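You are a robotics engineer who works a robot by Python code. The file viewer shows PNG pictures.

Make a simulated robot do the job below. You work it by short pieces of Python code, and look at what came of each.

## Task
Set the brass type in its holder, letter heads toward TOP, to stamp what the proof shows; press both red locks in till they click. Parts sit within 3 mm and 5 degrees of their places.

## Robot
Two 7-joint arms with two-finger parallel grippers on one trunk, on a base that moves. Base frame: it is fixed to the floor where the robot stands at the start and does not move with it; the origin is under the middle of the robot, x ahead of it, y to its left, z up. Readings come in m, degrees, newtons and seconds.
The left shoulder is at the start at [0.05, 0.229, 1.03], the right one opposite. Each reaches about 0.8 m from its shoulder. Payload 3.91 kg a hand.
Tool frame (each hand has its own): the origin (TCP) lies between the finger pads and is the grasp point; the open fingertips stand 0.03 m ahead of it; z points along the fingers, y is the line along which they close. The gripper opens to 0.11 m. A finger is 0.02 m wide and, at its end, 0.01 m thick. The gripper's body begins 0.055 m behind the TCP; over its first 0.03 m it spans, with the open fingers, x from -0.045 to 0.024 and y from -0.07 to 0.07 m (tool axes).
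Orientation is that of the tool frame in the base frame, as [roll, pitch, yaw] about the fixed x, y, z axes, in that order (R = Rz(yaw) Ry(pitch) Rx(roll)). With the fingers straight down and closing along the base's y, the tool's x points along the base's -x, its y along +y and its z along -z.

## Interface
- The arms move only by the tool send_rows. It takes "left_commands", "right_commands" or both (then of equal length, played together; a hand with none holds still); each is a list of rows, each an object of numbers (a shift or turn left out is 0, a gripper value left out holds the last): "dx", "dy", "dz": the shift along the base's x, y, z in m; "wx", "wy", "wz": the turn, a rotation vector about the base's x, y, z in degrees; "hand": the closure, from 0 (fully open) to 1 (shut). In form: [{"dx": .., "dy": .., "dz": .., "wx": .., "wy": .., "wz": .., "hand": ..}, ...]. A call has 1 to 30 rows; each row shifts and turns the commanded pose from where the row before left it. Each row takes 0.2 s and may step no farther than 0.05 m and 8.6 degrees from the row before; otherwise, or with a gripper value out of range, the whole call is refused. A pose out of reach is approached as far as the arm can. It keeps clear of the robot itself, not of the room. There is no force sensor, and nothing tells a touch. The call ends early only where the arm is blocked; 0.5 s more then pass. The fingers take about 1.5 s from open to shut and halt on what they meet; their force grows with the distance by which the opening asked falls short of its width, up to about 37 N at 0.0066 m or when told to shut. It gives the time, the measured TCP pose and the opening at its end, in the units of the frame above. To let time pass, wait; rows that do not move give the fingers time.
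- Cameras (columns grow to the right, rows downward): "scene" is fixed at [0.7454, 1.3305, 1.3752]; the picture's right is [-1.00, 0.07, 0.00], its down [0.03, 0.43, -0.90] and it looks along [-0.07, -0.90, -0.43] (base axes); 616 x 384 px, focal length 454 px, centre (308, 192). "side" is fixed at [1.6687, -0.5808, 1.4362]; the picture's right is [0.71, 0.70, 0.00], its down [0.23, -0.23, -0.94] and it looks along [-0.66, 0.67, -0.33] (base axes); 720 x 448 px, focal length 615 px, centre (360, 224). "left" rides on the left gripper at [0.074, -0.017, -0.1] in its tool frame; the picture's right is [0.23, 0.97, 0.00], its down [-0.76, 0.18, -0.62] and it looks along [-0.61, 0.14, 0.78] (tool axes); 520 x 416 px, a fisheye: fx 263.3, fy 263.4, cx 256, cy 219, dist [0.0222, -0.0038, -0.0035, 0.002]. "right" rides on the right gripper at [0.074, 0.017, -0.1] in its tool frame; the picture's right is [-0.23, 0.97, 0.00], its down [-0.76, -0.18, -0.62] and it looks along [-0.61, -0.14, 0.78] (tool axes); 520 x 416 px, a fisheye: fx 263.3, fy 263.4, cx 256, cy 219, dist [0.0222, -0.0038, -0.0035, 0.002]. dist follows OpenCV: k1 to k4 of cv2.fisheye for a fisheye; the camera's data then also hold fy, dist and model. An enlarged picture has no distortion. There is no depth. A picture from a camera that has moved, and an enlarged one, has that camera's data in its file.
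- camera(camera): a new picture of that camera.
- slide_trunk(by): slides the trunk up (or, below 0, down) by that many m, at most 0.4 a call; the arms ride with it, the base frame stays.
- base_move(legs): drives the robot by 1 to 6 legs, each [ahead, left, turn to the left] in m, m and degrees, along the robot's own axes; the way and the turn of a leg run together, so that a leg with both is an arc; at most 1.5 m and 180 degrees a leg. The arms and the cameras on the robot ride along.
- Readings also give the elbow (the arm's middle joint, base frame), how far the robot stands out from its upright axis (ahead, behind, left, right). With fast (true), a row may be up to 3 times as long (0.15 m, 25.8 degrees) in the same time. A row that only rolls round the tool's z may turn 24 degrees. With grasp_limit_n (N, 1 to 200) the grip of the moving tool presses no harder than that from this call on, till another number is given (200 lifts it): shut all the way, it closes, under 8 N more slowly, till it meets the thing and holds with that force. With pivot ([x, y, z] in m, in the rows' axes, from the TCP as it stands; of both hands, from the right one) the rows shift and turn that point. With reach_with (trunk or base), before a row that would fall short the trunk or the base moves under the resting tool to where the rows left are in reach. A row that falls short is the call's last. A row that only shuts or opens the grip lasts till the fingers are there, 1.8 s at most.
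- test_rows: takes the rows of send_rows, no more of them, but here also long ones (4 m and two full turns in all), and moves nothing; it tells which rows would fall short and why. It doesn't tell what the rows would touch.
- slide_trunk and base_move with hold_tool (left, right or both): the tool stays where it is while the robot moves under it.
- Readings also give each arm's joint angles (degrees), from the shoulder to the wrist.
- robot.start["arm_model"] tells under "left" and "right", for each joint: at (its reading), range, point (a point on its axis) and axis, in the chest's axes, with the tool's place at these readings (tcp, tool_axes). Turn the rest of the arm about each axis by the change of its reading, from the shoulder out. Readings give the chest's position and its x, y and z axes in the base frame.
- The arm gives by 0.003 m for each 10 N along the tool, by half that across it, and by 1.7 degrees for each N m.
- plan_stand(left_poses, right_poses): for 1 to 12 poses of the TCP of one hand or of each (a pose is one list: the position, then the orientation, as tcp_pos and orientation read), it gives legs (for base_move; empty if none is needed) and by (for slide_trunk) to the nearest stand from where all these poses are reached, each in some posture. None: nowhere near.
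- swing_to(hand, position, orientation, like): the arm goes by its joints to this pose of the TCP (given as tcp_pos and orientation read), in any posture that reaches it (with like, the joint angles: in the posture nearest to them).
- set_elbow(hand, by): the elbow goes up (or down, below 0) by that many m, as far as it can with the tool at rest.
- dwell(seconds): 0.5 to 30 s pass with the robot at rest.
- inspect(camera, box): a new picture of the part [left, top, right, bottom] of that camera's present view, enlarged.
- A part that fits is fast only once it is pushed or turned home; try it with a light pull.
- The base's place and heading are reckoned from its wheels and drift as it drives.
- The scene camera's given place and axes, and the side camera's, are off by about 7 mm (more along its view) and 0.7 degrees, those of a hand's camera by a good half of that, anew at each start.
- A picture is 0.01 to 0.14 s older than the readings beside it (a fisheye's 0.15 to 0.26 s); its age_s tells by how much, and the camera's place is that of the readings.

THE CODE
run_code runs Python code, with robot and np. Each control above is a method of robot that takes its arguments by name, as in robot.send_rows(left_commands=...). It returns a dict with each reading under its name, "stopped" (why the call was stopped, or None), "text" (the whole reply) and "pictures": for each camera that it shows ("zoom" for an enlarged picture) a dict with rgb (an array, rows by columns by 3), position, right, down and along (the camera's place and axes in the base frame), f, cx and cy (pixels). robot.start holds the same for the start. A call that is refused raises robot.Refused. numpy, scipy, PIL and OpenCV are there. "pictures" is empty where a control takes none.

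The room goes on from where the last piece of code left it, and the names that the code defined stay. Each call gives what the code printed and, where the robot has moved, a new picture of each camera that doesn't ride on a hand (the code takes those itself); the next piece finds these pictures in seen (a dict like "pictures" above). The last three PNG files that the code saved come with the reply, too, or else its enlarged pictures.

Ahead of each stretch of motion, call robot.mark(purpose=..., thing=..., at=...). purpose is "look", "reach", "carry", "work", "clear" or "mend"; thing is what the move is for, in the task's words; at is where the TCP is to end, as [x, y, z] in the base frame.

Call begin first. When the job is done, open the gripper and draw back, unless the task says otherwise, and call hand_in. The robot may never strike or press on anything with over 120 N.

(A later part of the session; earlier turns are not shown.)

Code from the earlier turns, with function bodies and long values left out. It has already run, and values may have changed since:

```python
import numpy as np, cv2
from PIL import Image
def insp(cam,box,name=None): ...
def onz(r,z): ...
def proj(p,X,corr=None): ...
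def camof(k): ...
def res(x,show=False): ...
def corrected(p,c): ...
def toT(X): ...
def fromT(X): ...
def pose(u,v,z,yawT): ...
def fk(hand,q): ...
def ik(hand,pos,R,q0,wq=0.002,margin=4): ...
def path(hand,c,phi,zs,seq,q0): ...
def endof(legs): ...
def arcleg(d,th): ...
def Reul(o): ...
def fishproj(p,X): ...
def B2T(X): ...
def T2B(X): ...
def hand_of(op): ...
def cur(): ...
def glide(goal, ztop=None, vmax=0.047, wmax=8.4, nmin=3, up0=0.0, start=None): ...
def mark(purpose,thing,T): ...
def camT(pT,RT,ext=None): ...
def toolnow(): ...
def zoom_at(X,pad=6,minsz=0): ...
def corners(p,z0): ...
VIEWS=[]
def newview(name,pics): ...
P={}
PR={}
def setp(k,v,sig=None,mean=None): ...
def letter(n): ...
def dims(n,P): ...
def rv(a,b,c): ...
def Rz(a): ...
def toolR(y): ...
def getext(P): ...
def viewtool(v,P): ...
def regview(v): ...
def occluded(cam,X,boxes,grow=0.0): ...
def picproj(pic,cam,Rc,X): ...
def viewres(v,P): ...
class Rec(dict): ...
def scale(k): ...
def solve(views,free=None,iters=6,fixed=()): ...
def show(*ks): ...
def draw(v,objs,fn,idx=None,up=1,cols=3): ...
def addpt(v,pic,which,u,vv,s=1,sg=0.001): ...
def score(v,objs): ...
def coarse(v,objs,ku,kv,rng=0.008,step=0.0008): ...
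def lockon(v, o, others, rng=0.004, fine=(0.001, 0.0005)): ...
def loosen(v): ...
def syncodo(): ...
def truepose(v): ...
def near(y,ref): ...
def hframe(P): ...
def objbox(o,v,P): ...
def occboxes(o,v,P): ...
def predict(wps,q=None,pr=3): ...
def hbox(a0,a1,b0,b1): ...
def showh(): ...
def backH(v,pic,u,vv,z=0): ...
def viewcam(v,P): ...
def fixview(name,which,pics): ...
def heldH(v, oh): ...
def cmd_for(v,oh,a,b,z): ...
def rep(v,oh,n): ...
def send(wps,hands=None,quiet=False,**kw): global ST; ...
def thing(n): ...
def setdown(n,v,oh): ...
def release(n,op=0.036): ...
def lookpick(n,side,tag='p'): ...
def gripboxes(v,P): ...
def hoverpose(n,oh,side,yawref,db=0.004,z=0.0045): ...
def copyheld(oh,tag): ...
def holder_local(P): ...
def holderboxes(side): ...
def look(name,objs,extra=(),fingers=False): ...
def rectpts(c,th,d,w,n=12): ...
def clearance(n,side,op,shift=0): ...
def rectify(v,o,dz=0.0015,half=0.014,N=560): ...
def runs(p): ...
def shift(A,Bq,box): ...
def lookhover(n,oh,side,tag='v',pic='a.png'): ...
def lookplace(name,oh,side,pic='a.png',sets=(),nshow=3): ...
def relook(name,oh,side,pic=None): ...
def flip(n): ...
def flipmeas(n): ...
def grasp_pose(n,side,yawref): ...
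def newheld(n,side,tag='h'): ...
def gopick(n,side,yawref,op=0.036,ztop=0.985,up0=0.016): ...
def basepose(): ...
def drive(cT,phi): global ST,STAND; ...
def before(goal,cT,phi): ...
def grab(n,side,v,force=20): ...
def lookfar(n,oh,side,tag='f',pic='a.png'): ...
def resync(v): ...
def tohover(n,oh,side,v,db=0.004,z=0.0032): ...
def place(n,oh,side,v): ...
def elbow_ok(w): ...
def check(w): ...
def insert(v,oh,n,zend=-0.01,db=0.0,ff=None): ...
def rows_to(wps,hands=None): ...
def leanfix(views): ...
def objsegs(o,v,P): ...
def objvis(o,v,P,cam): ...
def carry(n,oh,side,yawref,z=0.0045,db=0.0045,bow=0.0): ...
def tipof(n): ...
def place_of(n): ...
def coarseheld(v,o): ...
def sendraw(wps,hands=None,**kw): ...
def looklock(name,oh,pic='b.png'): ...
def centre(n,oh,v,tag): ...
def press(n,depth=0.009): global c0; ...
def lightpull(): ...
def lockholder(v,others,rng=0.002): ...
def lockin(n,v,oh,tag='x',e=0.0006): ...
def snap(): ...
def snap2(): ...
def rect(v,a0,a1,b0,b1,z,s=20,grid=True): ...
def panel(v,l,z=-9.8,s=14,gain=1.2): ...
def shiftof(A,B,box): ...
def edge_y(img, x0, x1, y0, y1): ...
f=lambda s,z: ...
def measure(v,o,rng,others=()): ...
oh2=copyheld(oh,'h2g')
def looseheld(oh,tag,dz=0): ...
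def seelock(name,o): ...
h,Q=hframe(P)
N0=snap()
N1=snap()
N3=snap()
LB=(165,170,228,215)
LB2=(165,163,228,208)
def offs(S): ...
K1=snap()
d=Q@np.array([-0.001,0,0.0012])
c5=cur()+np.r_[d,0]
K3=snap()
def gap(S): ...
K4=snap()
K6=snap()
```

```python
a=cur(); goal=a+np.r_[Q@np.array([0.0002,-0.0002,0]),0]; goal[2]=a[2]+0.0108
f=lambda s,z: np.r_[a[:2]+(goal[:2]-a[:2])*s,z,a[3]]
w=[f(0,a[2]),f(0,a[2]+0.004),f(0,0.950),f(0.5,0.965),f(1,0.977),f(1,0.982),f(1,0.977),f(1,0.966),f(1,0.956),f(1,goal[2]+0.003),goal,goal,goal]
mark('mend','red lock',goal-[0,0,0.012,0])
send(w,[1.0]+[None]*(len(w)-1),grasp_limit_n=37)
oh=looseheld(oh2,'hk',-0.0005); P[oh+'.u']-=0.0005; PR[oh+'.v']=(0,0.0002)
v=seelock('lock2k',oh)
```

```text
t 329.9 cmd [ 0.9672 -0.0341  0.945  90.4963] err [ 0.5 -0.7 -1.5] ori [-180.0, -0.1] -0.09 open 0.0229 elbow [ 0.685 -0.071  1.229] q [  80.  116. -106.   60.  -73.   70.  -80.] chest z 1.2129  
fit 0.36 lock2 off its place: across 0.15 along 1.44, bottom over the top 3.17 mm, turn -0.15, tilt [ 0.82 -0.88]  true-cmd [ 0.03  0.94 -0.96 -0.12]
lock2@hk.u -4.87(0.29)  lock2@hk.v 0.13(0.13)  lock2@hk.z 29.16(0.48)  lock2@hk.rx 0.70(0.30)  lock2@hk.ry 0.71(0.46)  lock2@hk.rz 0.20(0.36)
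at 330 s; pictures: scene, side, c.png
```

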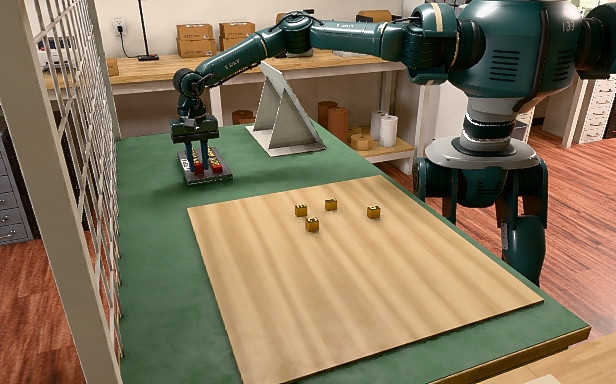

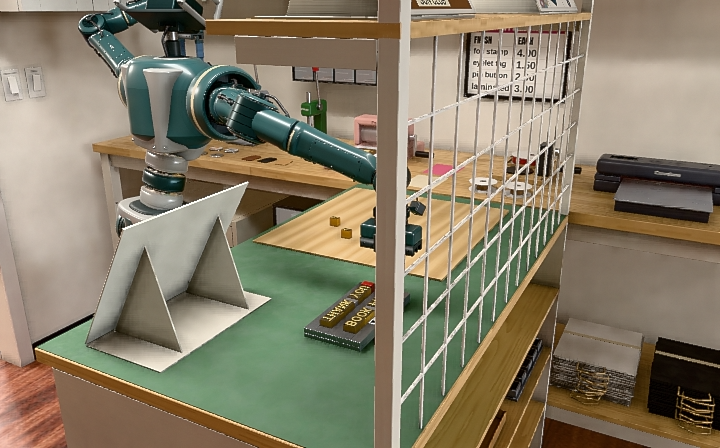

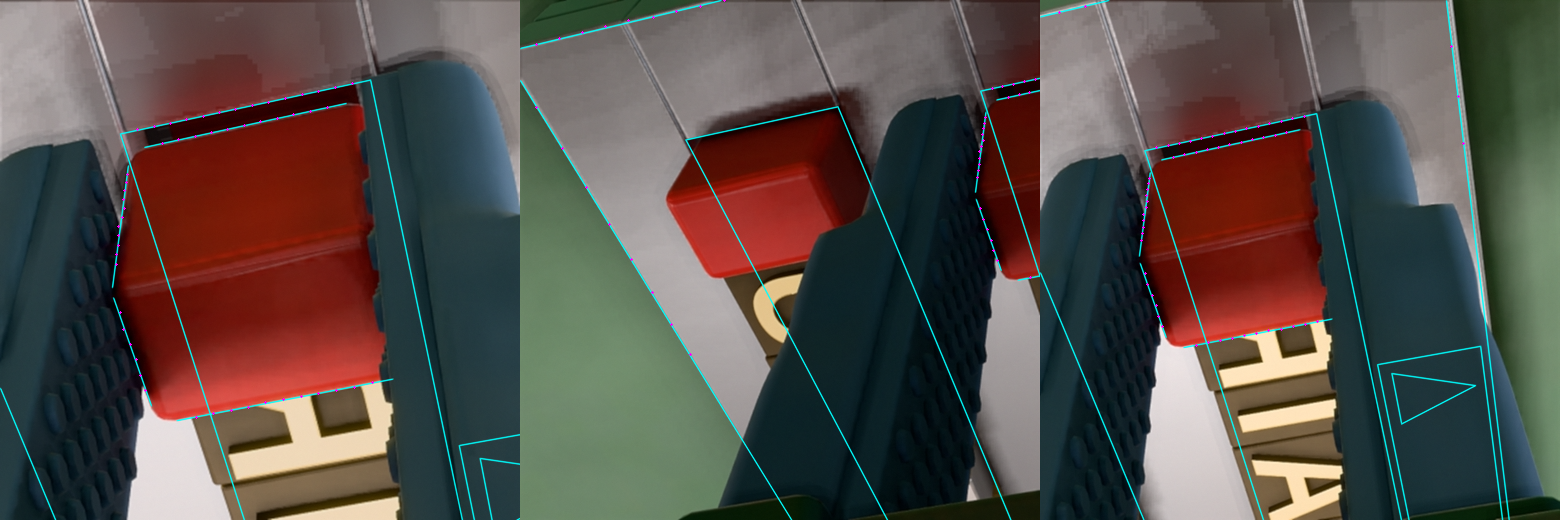

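```python
for a_k in('rx','ry','rz'): P[oh+'.'+a_k]=0.; PR[oh+'.'+a_k]=(0,0.2)
P[oh+'.z']=0.0292; v=seelock('lock2k2',oh)
a_,b_=place_of('lock2'); e=0.0007
now=heldH(v,oh)[0]; assert abs(now[0]-a_)<0.0007 and abs(now[1]-b_)<0.002
mark('carry','red lock',cmd_for(v,oh,a_,b_+e,-0.0095))
send([cmd_for(v,oh,a_+0.0001,b_+db,z) for db,z in((0,0.002),(-0.0001,0.0008),(-0.0001,-0.0014),(0.3*e,-0.004),(0.8*e,-0.0065),(e,-0.0078),(e,-0.0078),(e,-0.0078))])
M0=snap(); print(offs(M0), shiftof(N3[1],M0[1],LB2))
oh2=copyheld(oh,'h2k'); v=lookplace('lock2xk',oh2,1,pic='b.png'); VIEWS.pop()
Image.fromarray(M0[1]).save('a.png')
```

```text
fit 0.47 lock2 off its place: across 0.40 along 1.61, bottom over the top 3.66 mm, turn 0.08, tilt [ 0.33 -0.3 ]  true-cmd [ 0.03  0.94 -0.96 -0.12]
lock2@hk.u -4.57(0.21)  lock2@hk.v 0.26(0.10)  lock2@hk.z 28.67(0.33)  lock2@hk.rx 0.21(0.17)  lock2@hk.ry 0.14(0.19)  lock2@hk.rz -0.03(0.18)
t 331.6 cmd [ 0.9669 -0.035   0.9336 90.4208] err [ 0.4  0.7 -1. ] ori [179.9, -0.2] -0.21 open 0.0229 elbow [ 0.687 -0.068  1.223] q [  81.  115. -109.   60.  -72.   69.  -80.] chest z 1.2129  
fingers [ 1.88 -0.7   0.91] [ 0.94 -2.37  0.89] lock [ 1.63 -6.03  0.83] [-1.1  -5.7   0.74]
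[ 1.41  -1.535] [-0.36 -0.36  0.94]
fit 0.28 lock2 off its place: across -0.37 along 0.04, bottom over the top -7.95 mm, turn -0.06, tilt [ 0.26 -0.36]  true-cmd [-0.51  0.15 -1.28 -0.16]
lock2@h2k.u -4.48(0.19)  lock2@h2k.v 0.28(0.08)  lock2@h2k.z 28.49(0.28)  lock2@h2k.rx 0.25(0.17)  lock2@h2k.ry 0.14(0.19)  lock2@h2k.rz -0.01(0.18)
at 332 s; pictures: scene, side, c.png, b.png, a.png
```

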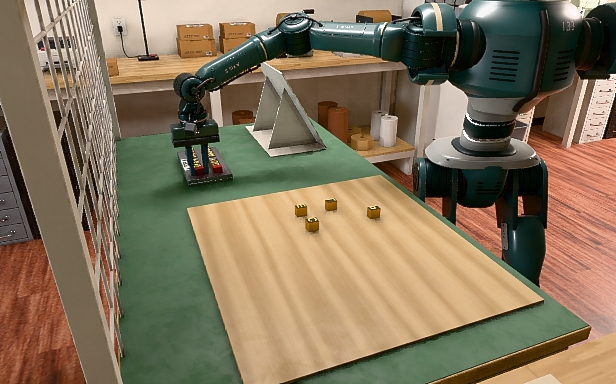

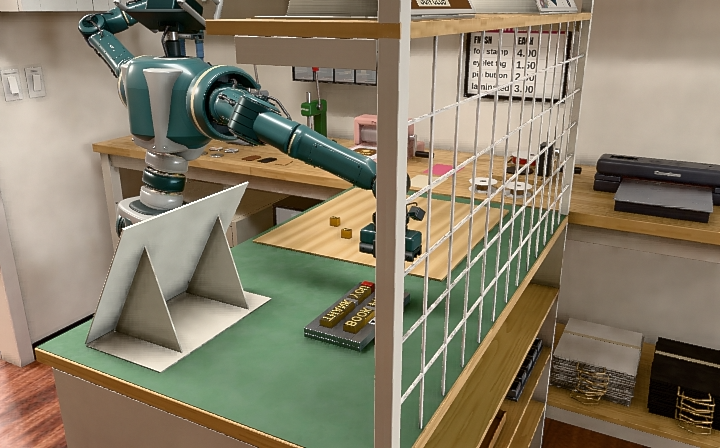

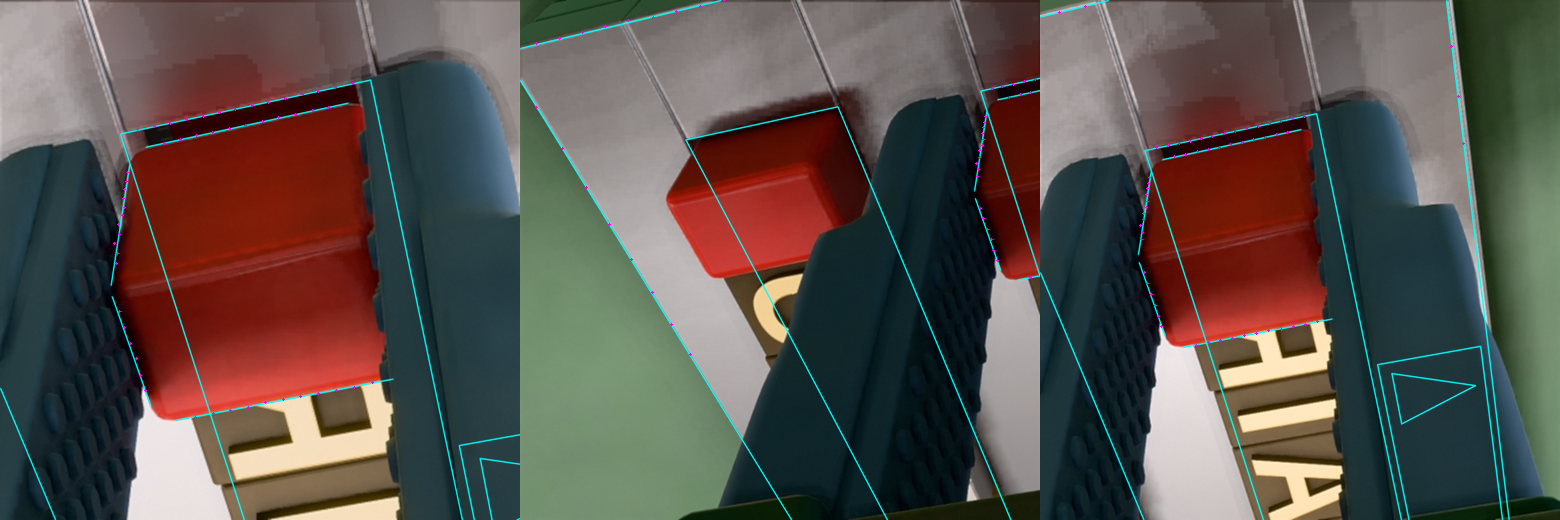

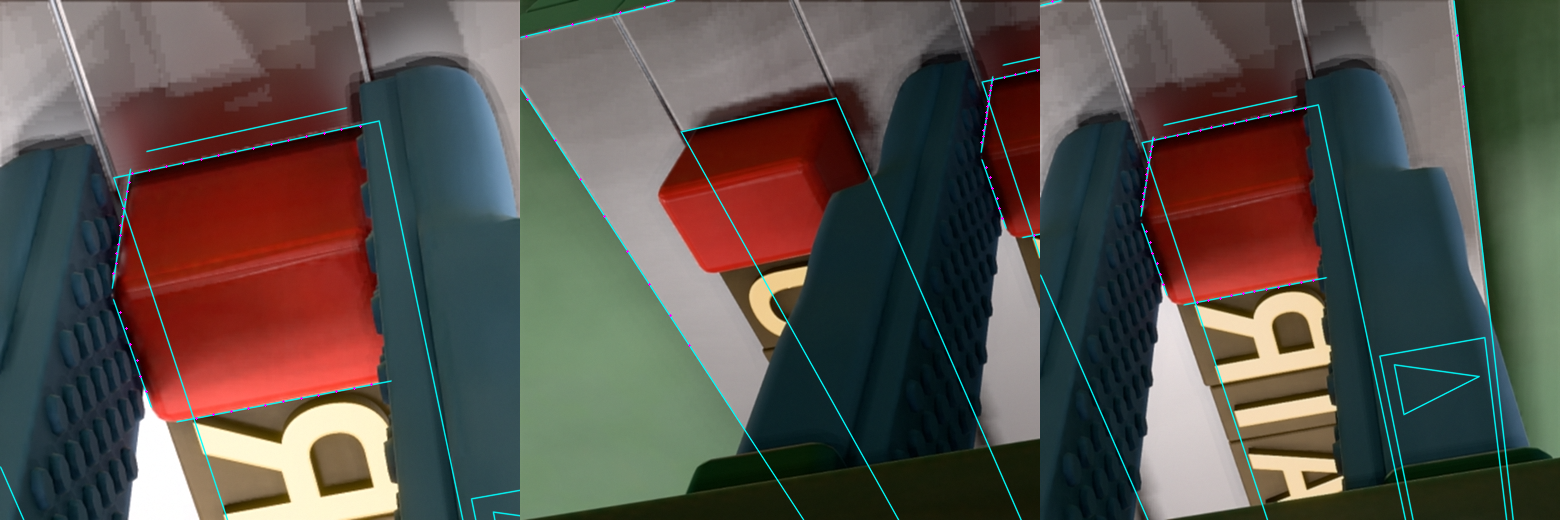

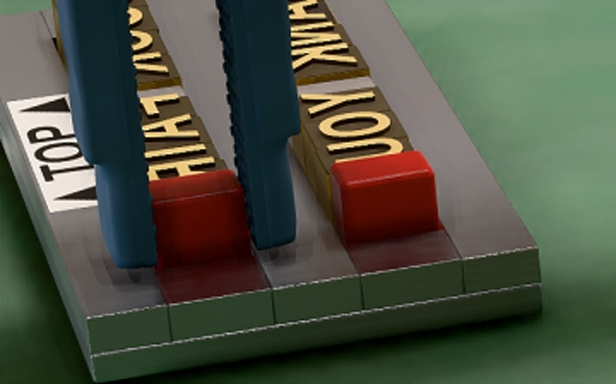

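```python
c0=cur()+np.r_[Q@np.array([0.0001,0.0005,-0.0013]),0]; mark('work','red lock',c0)
sendraw([c0+[0,0,-z,0] for z in(0.002,0.006,0.009,0.011,0.011,0.011,0.011,0.007,0.004,0.002,0.001,0.001)])
M1=snap()
c1=cur(); sendraw([c1],[hand_of(0.028)])
M2=snap()
print(offs(M1),offs(M2))
Image.fromarray(np.hstack([M0[0],M1[0],M2[0]])).save('a.png'); Image.fromarray(np.hstack([S[1][100:330,60:460] for S in (M0,M1,M2)])).resize((1800,345),Image.LANCZOS).save('b.png')
```

```text
t 334.1 cmd [ 0.967  -0.0345  0.9313 90.4208] err [0.5 0.3 1.1] ori [179.8, 0.0] -0.11 open 0.0229 elbow [ 0.689 -0.07   1.229] q [  80.  115. -109.   60.  -71.   68.  -80.] chest z 1.2132  
t 334.7 cmd [ 0.967  -0.0345  0.9313 90.4208] err [-1.  -1.3  0.1] ori [179.9, -0.1] -0.31 open 0.0279 elbow [ 0.689 -0.07   1.229] q [  80.  115. -109.   60.  -71.   68.  -80.] chest z 1.2133  
fingers [-0.04  0.13  0.93] [0.78 2.71 0.94] lock [-0.77  0.04  0.96] [-0.15 -0.06  0.99]
fingers [-8.98  0.83  0.82] [12.36 12.58  0.72] lock [ 0.01 -0.    0.93] [-0.09 -0.04  0.99]
[0.37 1.42] [1.69  6.705]
at 335 s; pictures: scene, side, a.png, b.png
```

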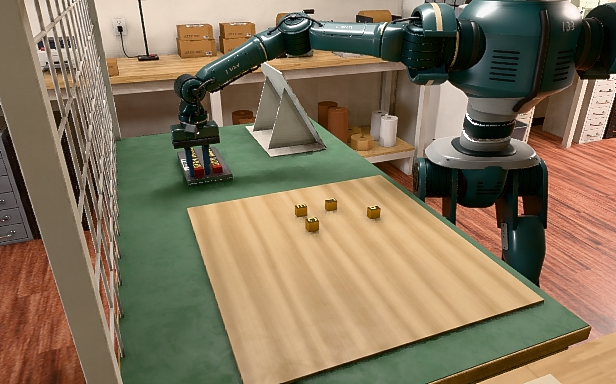

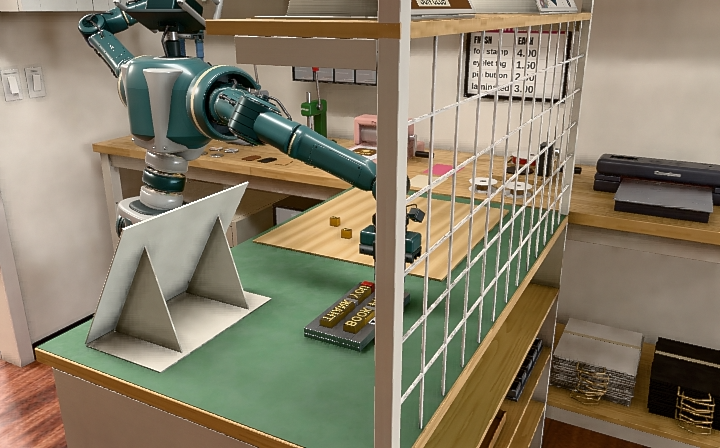

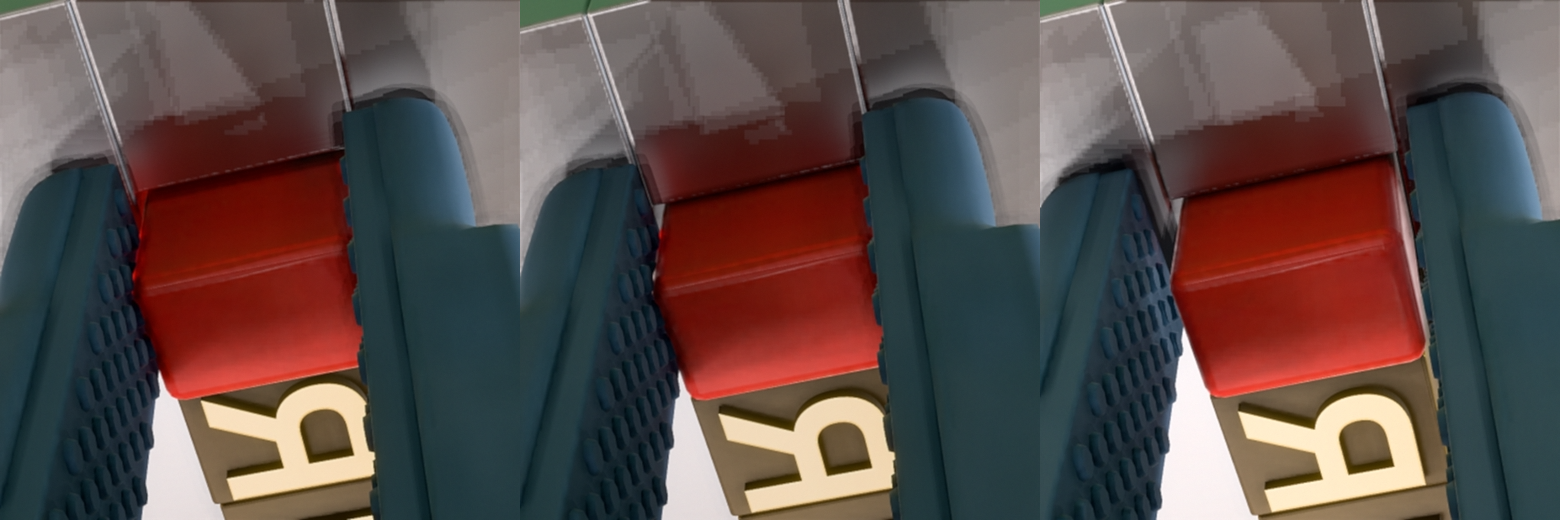

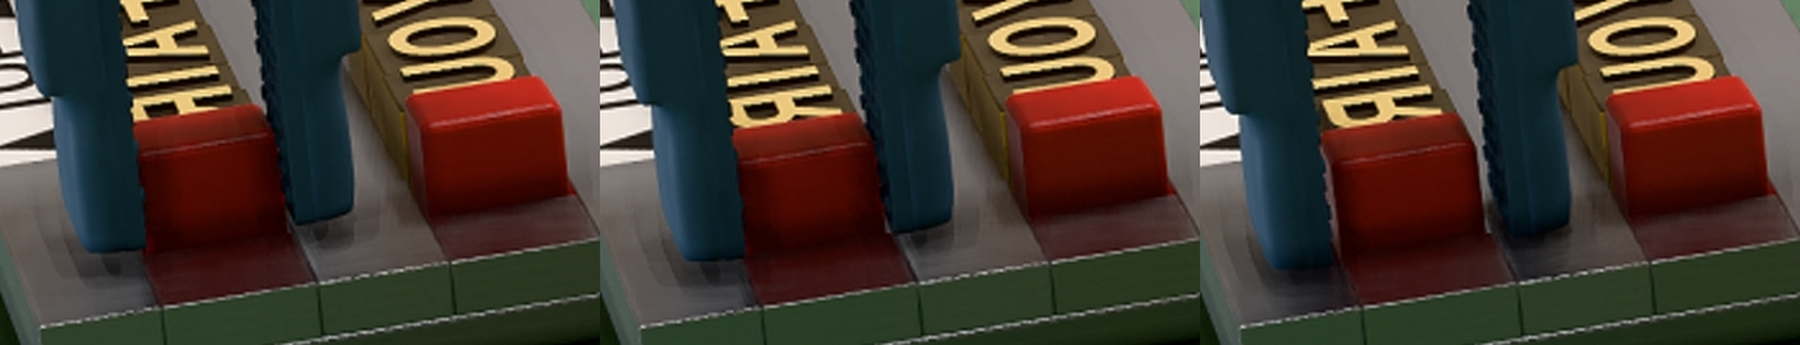

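```python
c5=cur(); mark('work','red lock',c5+[0,0,0.0035,0])
sendraw([c5],[1.0],grasp_limit_n=1); robot.dwell(seconds=1.0)
M4=snap(); print(offs(M4),'gap',gap(M4))
Image.fromarray(np.hstack([M2[0],M4[0]])).save('a.png')
```

```text
t 336.0 cmd [ 0.967  -0.0345  0.9313 90.4208] err [-0.8 -1.2  0.3] ori [179.9, -0.1] -0.31 open 0.0235 elbow [ 0.689 -0.07   1.229] q [  80.  115. -109.   60.  -71.   68.  -80.] chest z 1.213  
fingers [-1.32  0.24  0.89] [3.33 5.93 0.86] lock [-1.91  0.02  0.93] [-0.27 -0.13  0.98]
[1.005 3.085] gap 9.83
at 337 s; pictures: scene, side, a.png
```

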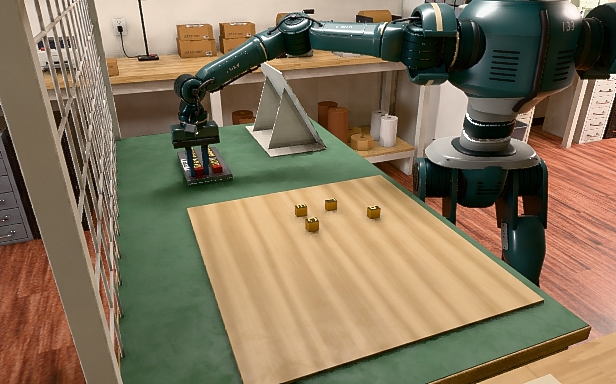

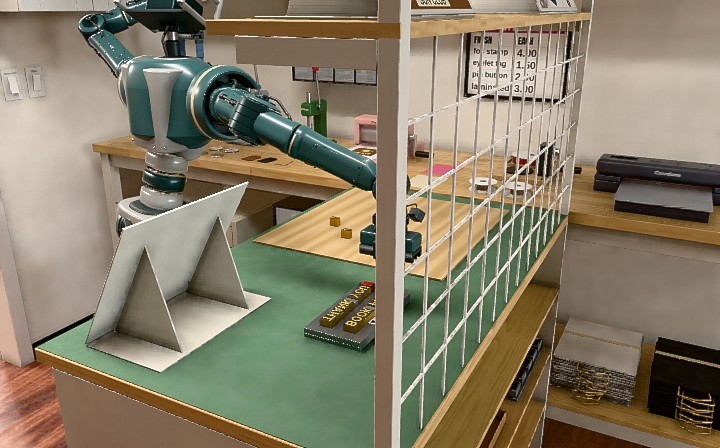

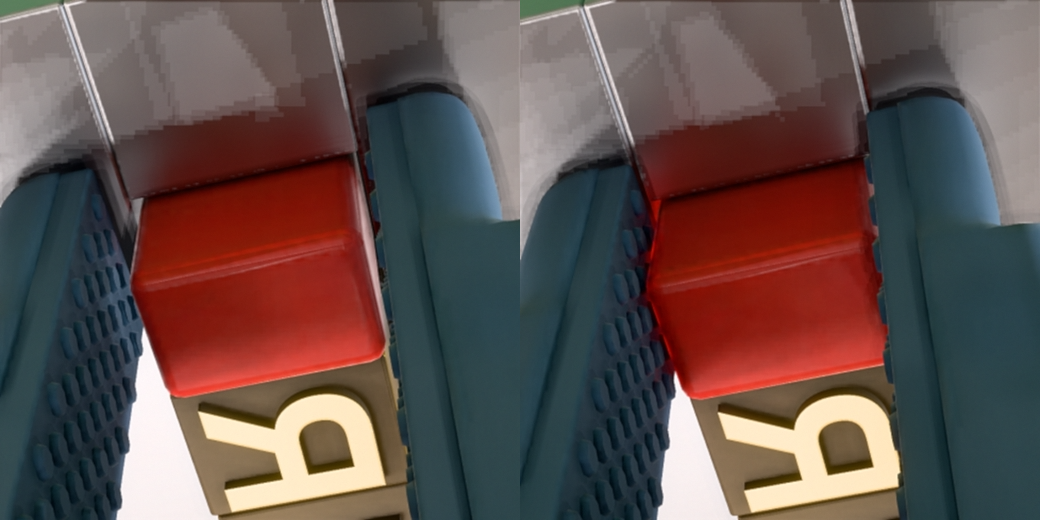

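```python
MS=[M4]
for z0,z1 in((0.0007,0.0012),(0.0017,0.0022),(0.0029,0.0035)):
    sendraw([c5+[0,0,z,0] for z in(z0,z1,z1)])
    S_=snap(); MS.append(S_); lk=shiftof(N1[1],S_[1],LB)
    print(z1,'lock',lk,'fingers',shiftof(M4[1],S_[1],(85,200,140,290)),shiftof(M4[1],S_[1],(255,100,310,265)),'gap',gap(S_),'slip px',edge_y(S_[0],200,340,345,410)[0]-edge_y(M4[0],200,340,345,410)[0])
    if lk[1]<-1.5: break
Image.fromarray(np.hstack([MS[0][0],MS[-1][0]])).save('a.png'); Image.fromarray(np.hstack([S[1][100:330,60:460] for S in (MS[0],MS[-1])])).resize((1600,460),Image.LANCZOS).save('b.png')
```

```text
t 337.8 cmd [ 0.967  -0.0345  0.9325 90.4208] err [ 0.6 -0.5 -2.2] ori [179.9, -0.1] -0.31 open 0.0235 elbow [ 0.688 -0.064  1.225] q [  80.  115. -109.   60.  -71.   68.  -80.] chest z 1.213  
0.0012 lock [-1.25 -5.19  0.73] fingers [ 0.63 -0.22  0.92] [-0.04 -0.82  0.9 ] gap 9.7 slip px -5.623000000000047
at 338 s; pictures: scene, side, a.png, b.png
```

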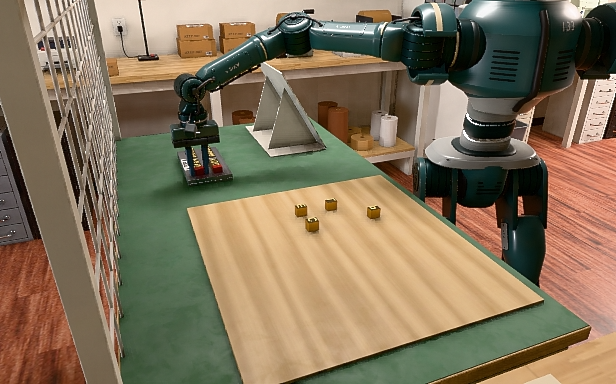

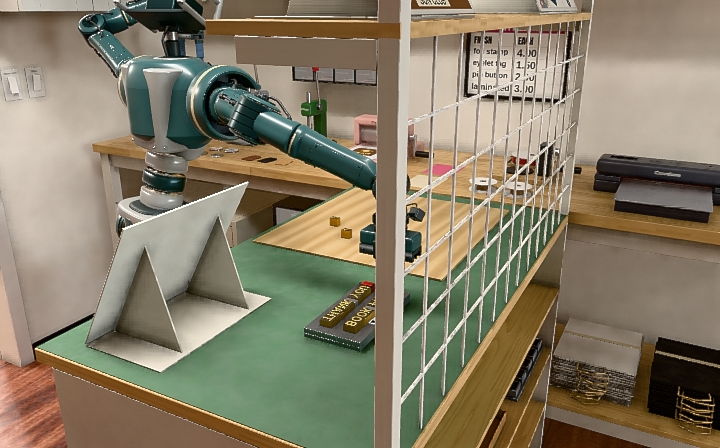

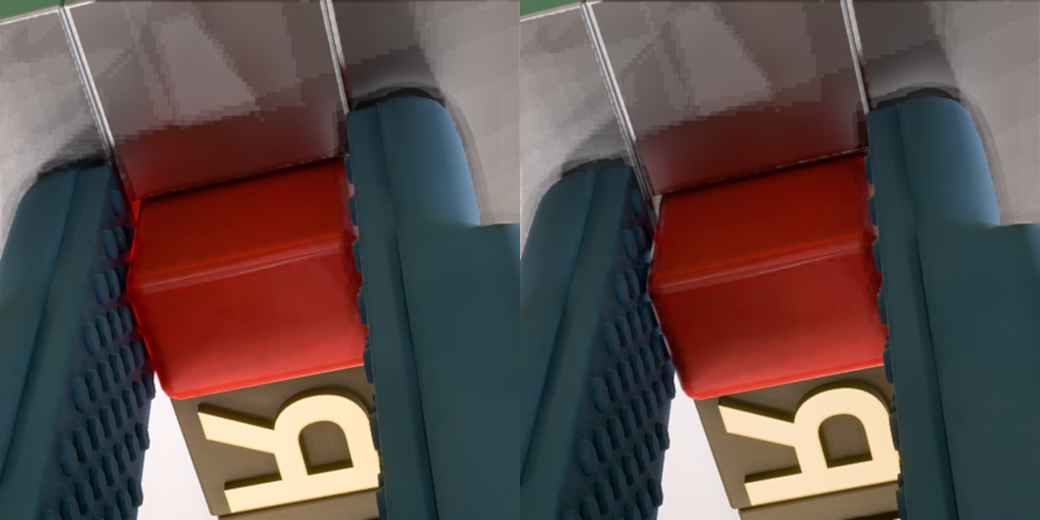

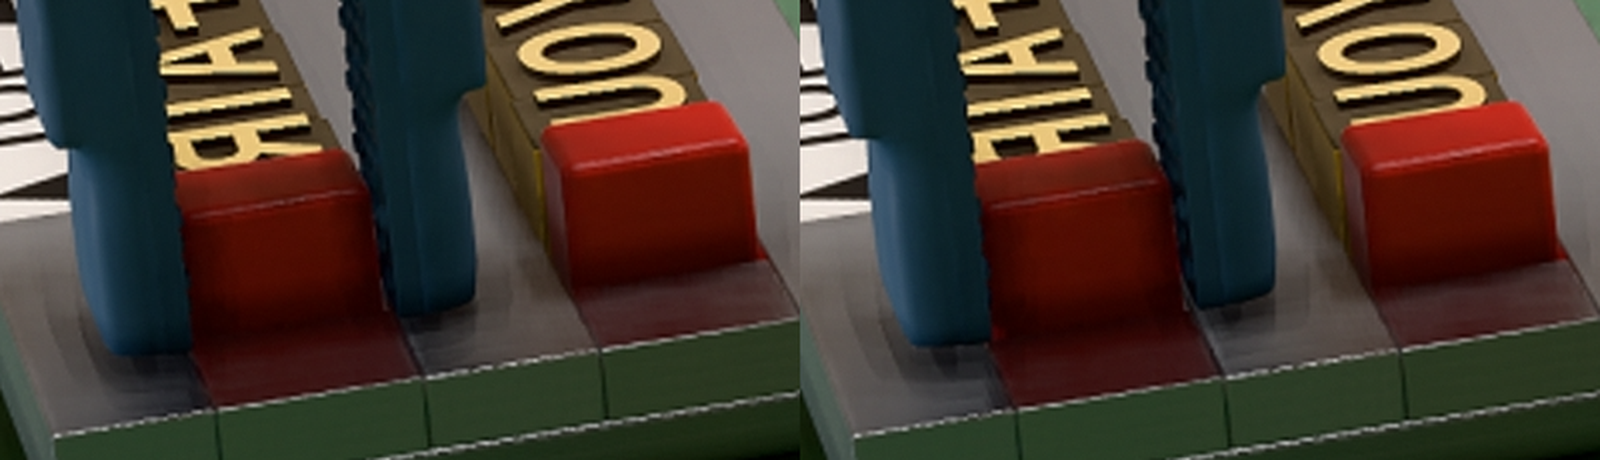

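```python
a=cur(); goal=np.array([0.9670,-0.0352,a[2]+0.0115,a[3]])
f=lambda s,z: np.r_[a[:2]+(goal[:2]-a[:2])*s,z,a[3]]
w=[f(0,a[2]),f(0,a[2]+0.004),f(0,0.949),f(0,0.962),f(0,0.972),f(0,0.976),f(0.3,0.971),f(0.7,0.961),f(1,0.952),f(1,goal[2]+0.002),goal,goal,goal]
mark('mend','red lock',goal-[0,0,0.012,0])
send(w,[1.0]+[None]*(len(w)-1),grasp_limit_n=37)
oh=looseheld(oh2,'hm',-0.0003); PR[oh+'.v']=(0,0.0002); P[oh+'.v']=0.0001
for a_k in('rx','ry','rz'): P[oh+'.'+a_k]=0.; PR[oh+'.'+a_k]=(0,0.2)
v=seelock('lock2m',oh)
```

```text
t 340.4 cmd [ 0.967  -0.0352  0.944  90.4208] err [-0.5 -0.2 -0.1] ori [179.9, -0.1] -0.21 open 0.0228 elbow [ 0.682 -0.07   1.228] q [  78.  116. -105.   61.  -72.   70.  -80.] chest z 1.2082  
fit 0.39 lock2 off its place: across 0.25 along 0.79, bottom over the top 4.01 mm, turn 0.09, tilt [-0.19 -0.02]  true-cmd [ 0.15  0.72 -0.38 -0.04]
lock2@hm.u -3.89(0.20)  lock2@hm.v -0.00(0.10)  lock2@hm.z 27.84(0.32)  lock2@hm.rx -0.06(0.16)  lock2@hm.ry -0.02(0.19)  lock2@hm.rz -0.04(0.18)
at 340 s; pictures: scene, side, c.png
```

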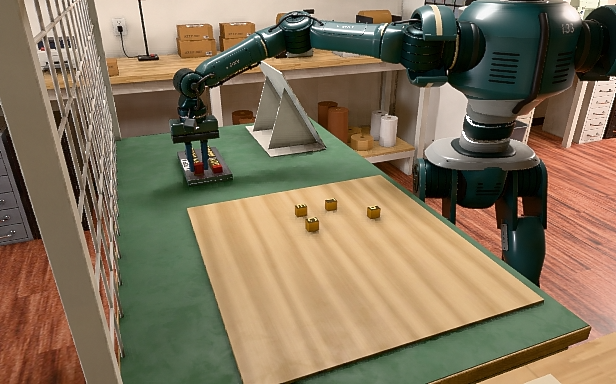

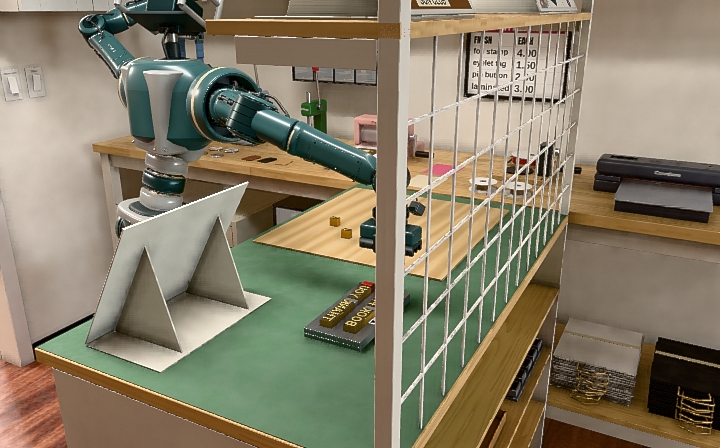

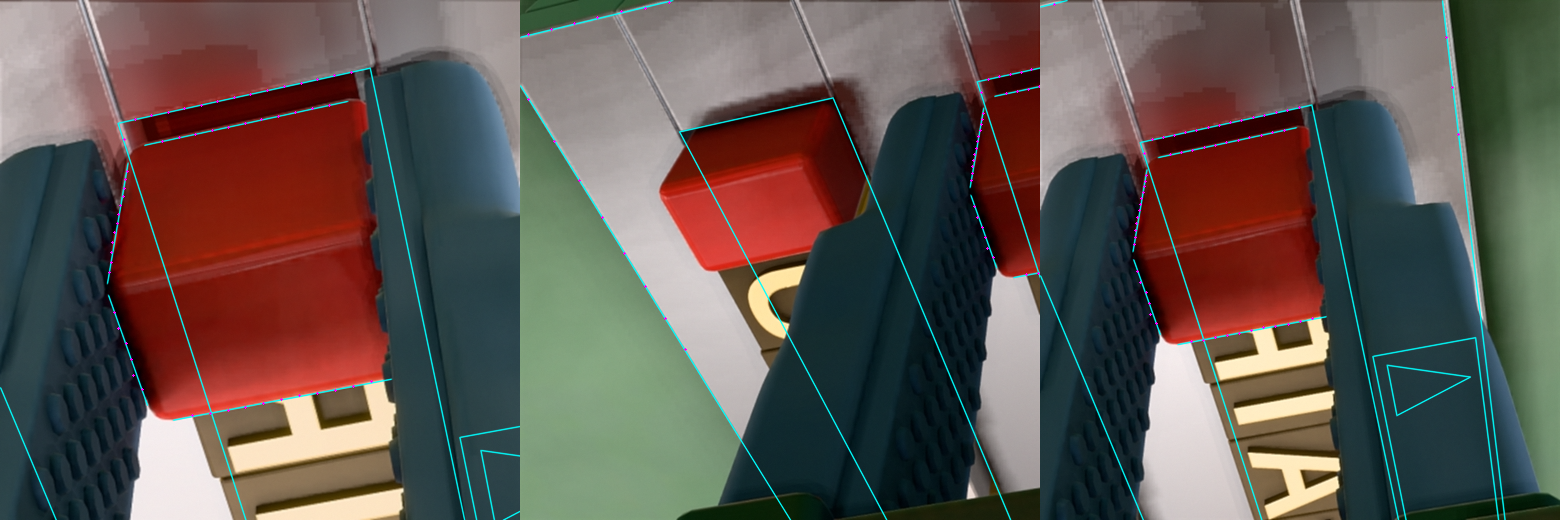

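```python
e=0.0008; mark('carry','red lock',cmd_for(v,oh,a_,b_+e,-0.0095))
send([cmd_for(v,oh,a_+0.0001,b_+db,z) for db,z in((0.0004,0.0025),(0.0003,0.0006),(0.0003,-0.0016),(0.0005,-0.004),(e,-0.0065),(e,-0.0078),(e,-0.0078))])
Q0=snap(); print('proud?',shiftof(N1[1],Q0[1],LB))
oh2=copyheld(oh,'h2m'); v=lookplace('lock2xm',oh2,1,pic='c.png'); VIEWS.pop()
now=heldH(v,oh2)[0]; assert -0.0105<now[2]<-0.0065
c0=cur()+np.r_[Q@np.array([0,0,-0.0094-now[2]]),0]; mark('work','red lock',c0)
sendraw([c0+[0,0,-z,0] for z in(0.002,0.006,0.009,0.011,0.011,0.011,0.011,0.007,0.004,0.002,0.0008,0.0008)])
Q1=snap()
c1=cur(); mark('clear','red lock',c1+[0,0,0.02,0]); sendraw([c1],[hand_of(0.033)])
Q2=snap()
print('home?',shiftof(N1[1],Q1[1],LB),shiftof(N1[1],Q2[1],LB))
Image.fromarray(np.hstack([Q0[0],Q1[0],Q2[0]])).save('a.png'); Image.fromarray(np.hstack([S[1][100:330,60:460] for S in (Q0,Q1,Q2)])).resize((1800,345),Image.LANCZOS).save('b.png')
```

```text
t 342.0 cmd [ 0.9669 -0.0352  0.9322 90.3286] err [ 0.2 -1.4 -0.7] ori [179.9, -0.1] -0.12 open 0.0228 elbow [ 0.684 -0.066  1.227] q [  79.  115. -108.   60.  -71.   68.  -80.] chest z 1.2082  
proud? [-1.11 -5.82  0.74]
fit 0.25 lock2 off its place: across -0.51 along -0.34, bottom over the top -8.41 mm, turn -0.11, tilt [-0.06 -0.06]  true-cmd [-0.39 -0.5  -1.03 -0.14]
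lock2@h2m.u -3.82(0.19)  lock2@h2m.v -0.00(0.08)  lock2@h2m.z 27.80(0.27)  lock2@h2m.rx 0.02(0.16)  lock2@h2m.ry 0.01(0.19)  lock2@h2m.rz -0.03(0.18)
t 344.5 cmd [ 0.9669 -0.0352  0.9304 90.3286] err [ 0.6  0.  -0.5] ori [179.6, 0.0] -0.02 open 0.0228 elbow [ 0.683 -0.065  1.228] q [  78.  115. -108.   60.  -70.   68.  -80.] chest z 1.208  
t 345.1 cmd [ 0.9669 -0.0352  0.9304 90.3286] err [-0.4 -1.4 -1. ] ori [-179.8, -0.1] -0.22 open 0.0325 elbow [ 0.687 -0.067  1.225] q [  78.  115. -108.   60.  -70.   68.  -80.] chest z 1.2082  
home? [-0.01 -0.01  0.99] [-0.01 -0.01  0.99]
at 345 s; pictures: scene, side, c.png, a.png, b.png
```

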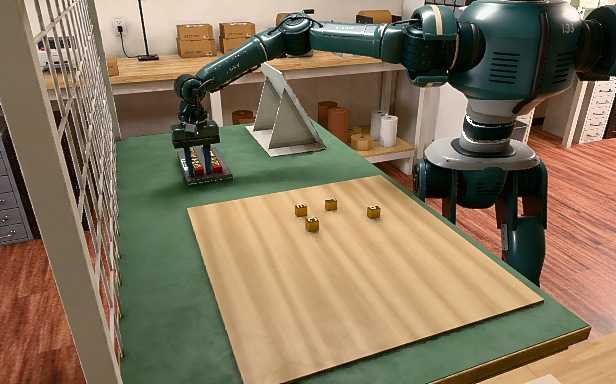

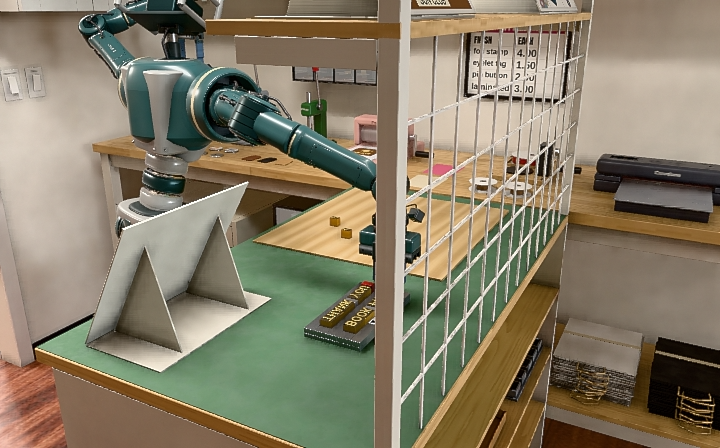

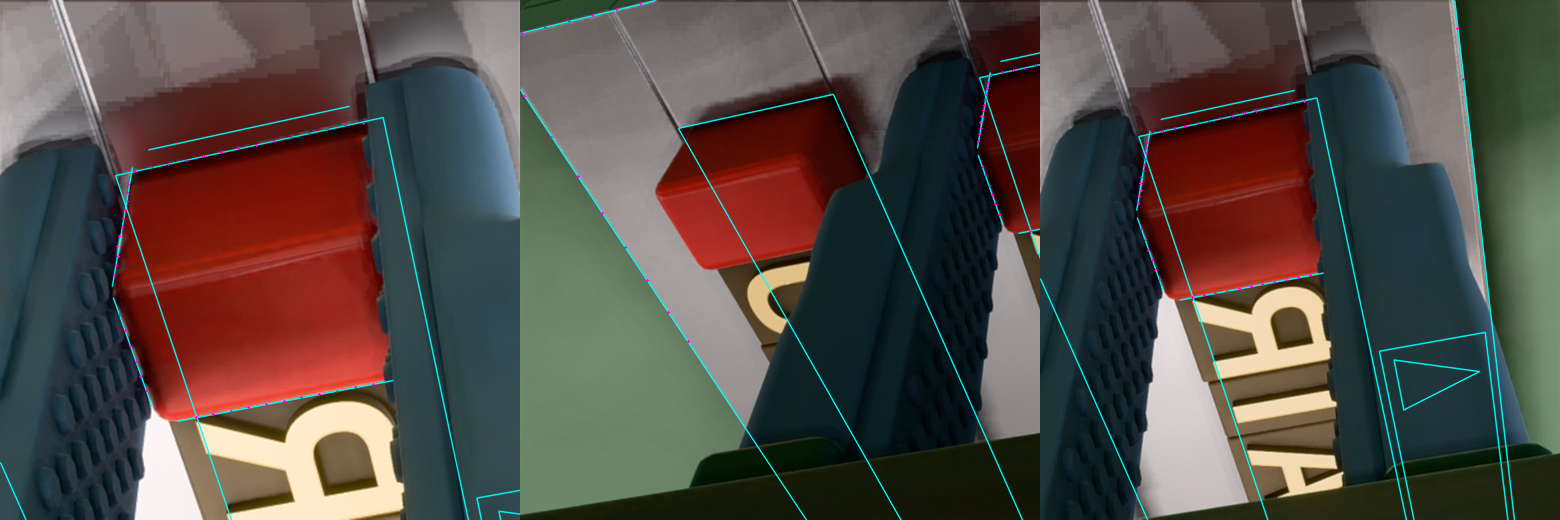

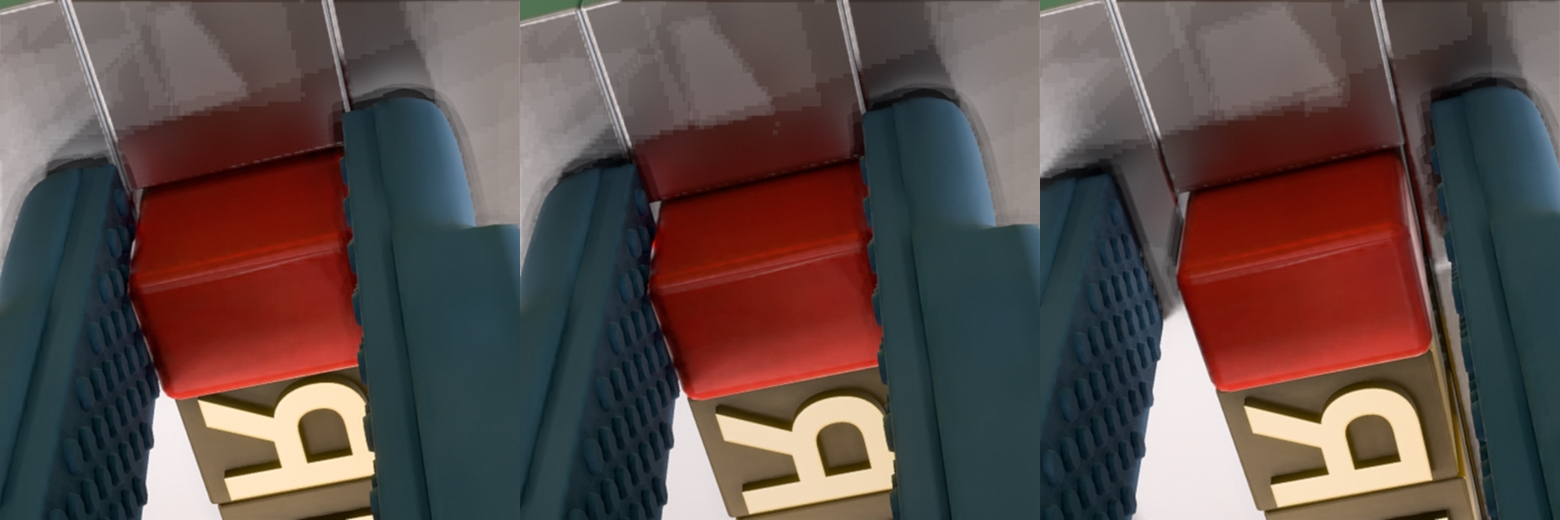

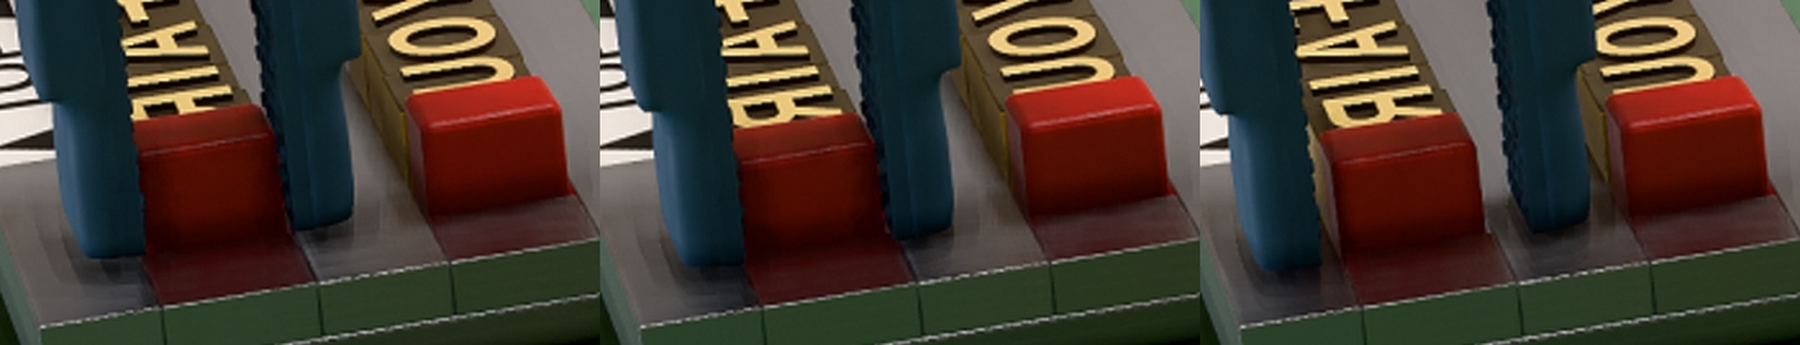

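```python
setdown('lock2',v,oh2)
a=cur(); goal=np.array([0.925,0.0,1.07,a[3]])
s_=np.array([0,0,0,0.05,0.22,0.5,0.8,0.96,1]); z_=np.array([0.005,0.016,0.033,0.057,0.086,0.113,0.131,0.138,goal[2]-a[2]])
w=[np.r_[a[:2]+(goal[:2]-a[:2])*s,a[2]+z,a[3]] for s,z in zip(s_,z_)]
check(w); mark('clear','red lock',goal)
hs=[None]*len(w); hs[4]=0.0
send(w+[w[-1]]*2,hs+[None]*2,grasp_limit_n=200)
F1=snap(); print('line 1 lock',shiftof(N1[1],F1[1],LB),'line 2 lock',shiftof(N1[1],F1[1],(335,145,445,235)))
insp('scene',[160,138,250,194],'a.png')
r=robot.camera(camera='right'); Image.fromarray(r['pictures']['right']['rgb']).resize((1040,832),Image.LANCZOS).save('b.png')
insp('side',[295,265,415,355],'c.png')
```

```text
arm axis to proof top 0.116 [ 66. 128. -79.  80. -75.  85. -68.]
t 347.6 cmd [ 0.925   0.      1.07   90.3286] err [ 0.1 -1.5 -1.3] ori [-179.7, -0.1] -0.12 open 0.1096 elbow [ 0.643 -0.1    1.282] q [ 67. 128. -79.  80. -75.  85. -68.] chest z 1.2107  
line 1 lock [-0.18 -0.16  0.79] line 2 lock [-0.02 -0.07  0.97]
at 348 s; pictures: scene, side, a.png, b.png, c.png
```

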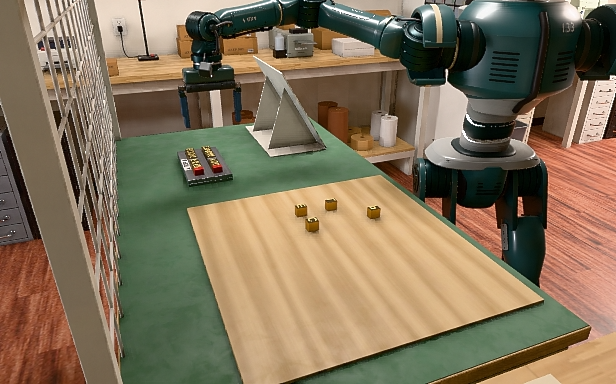

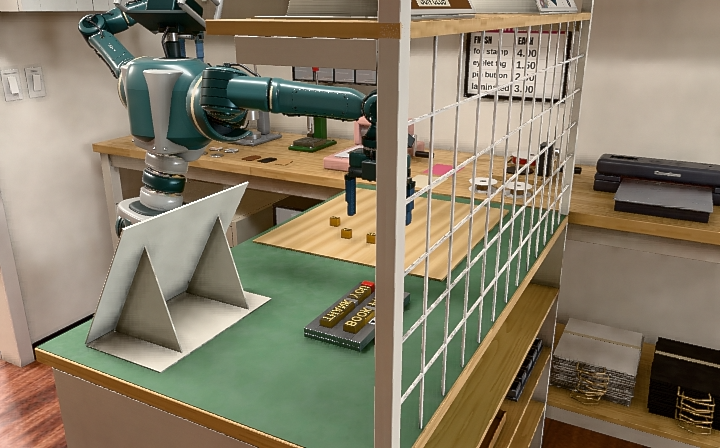

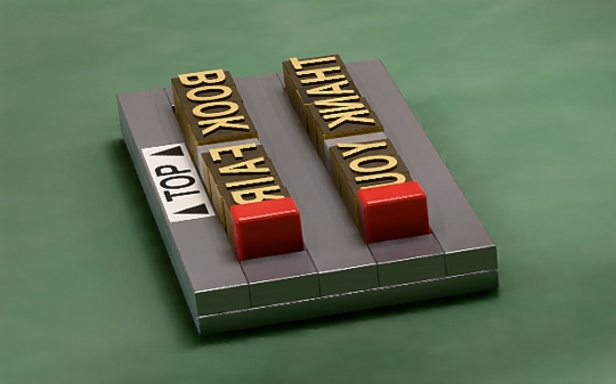

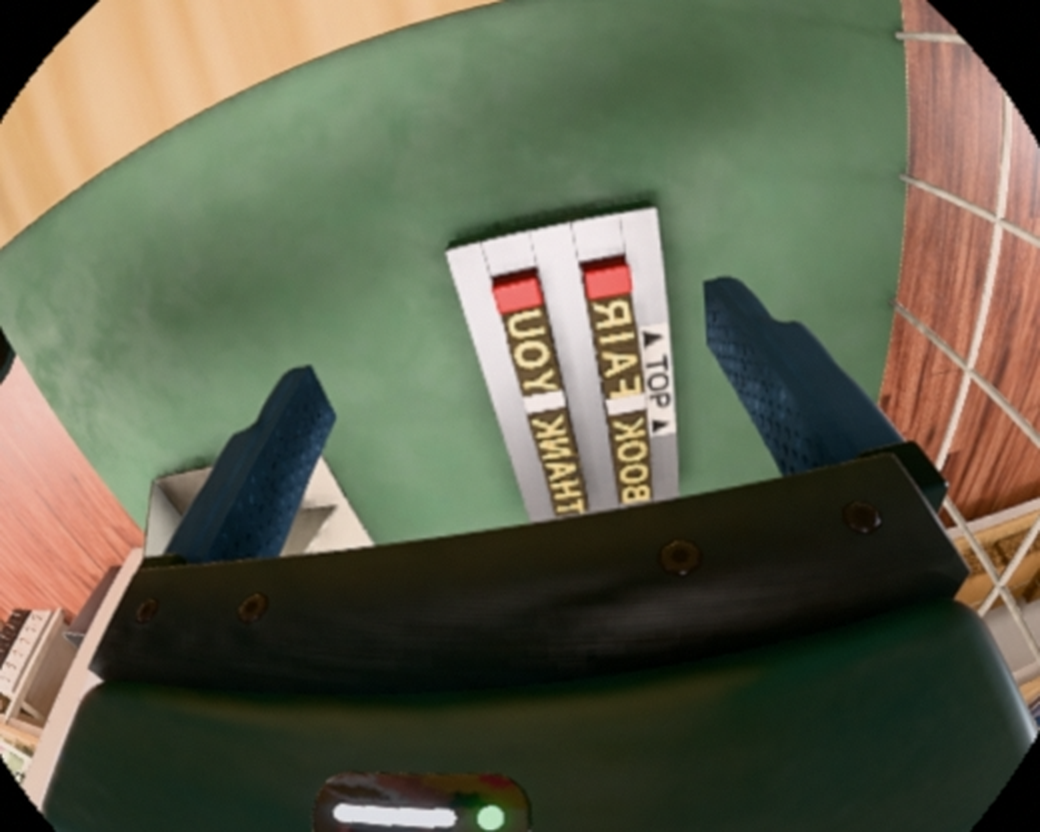

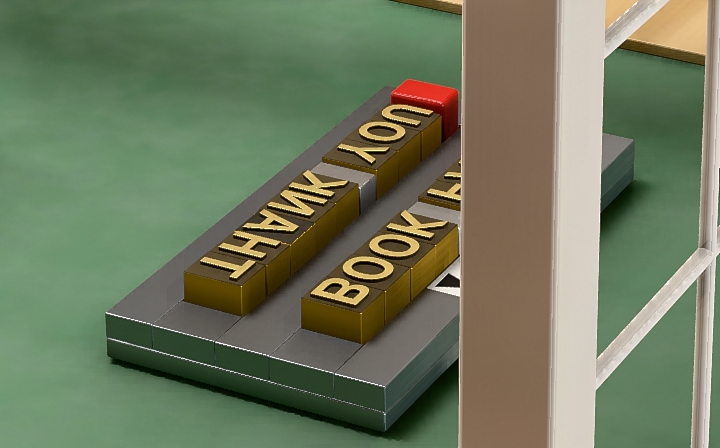

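```python
vf=look('final',[],extra=holderboxes(1))
vf['pics']=[robot.inspect(camera='right',box=b)['pictures']['zoom'] for b in([225,100,335,210],[240,170,350,280])]
for k in('x','y','z','rx','ry','rz'): P.setdefault('final.'+k,0.)
im=rect(vf,-58,58,-108,108,12.5,s=6)   # columns: +a (toward TOP) to the right; rows: +b up
im=np.rot90(im,1)                       # TOP up
Image.fromarray(np.vstack([im,im[:,::-1]])).save('a.png')
# locks' heights in the fixed scene camera: top front highlight over the rim line
z=insp('scene',[190,160,230,185])['rgb']; Image.fromarray(z).resize((1540,960),Image.LANCZOS).save('b.png')
pz=insp('scene',[190,160,230,185]); 
cam=np.array(pz['position']); print(cam)
```

```text
[0.7454 1.3306 1.3752]
at 348 s; pictures: a.png, b.png
```

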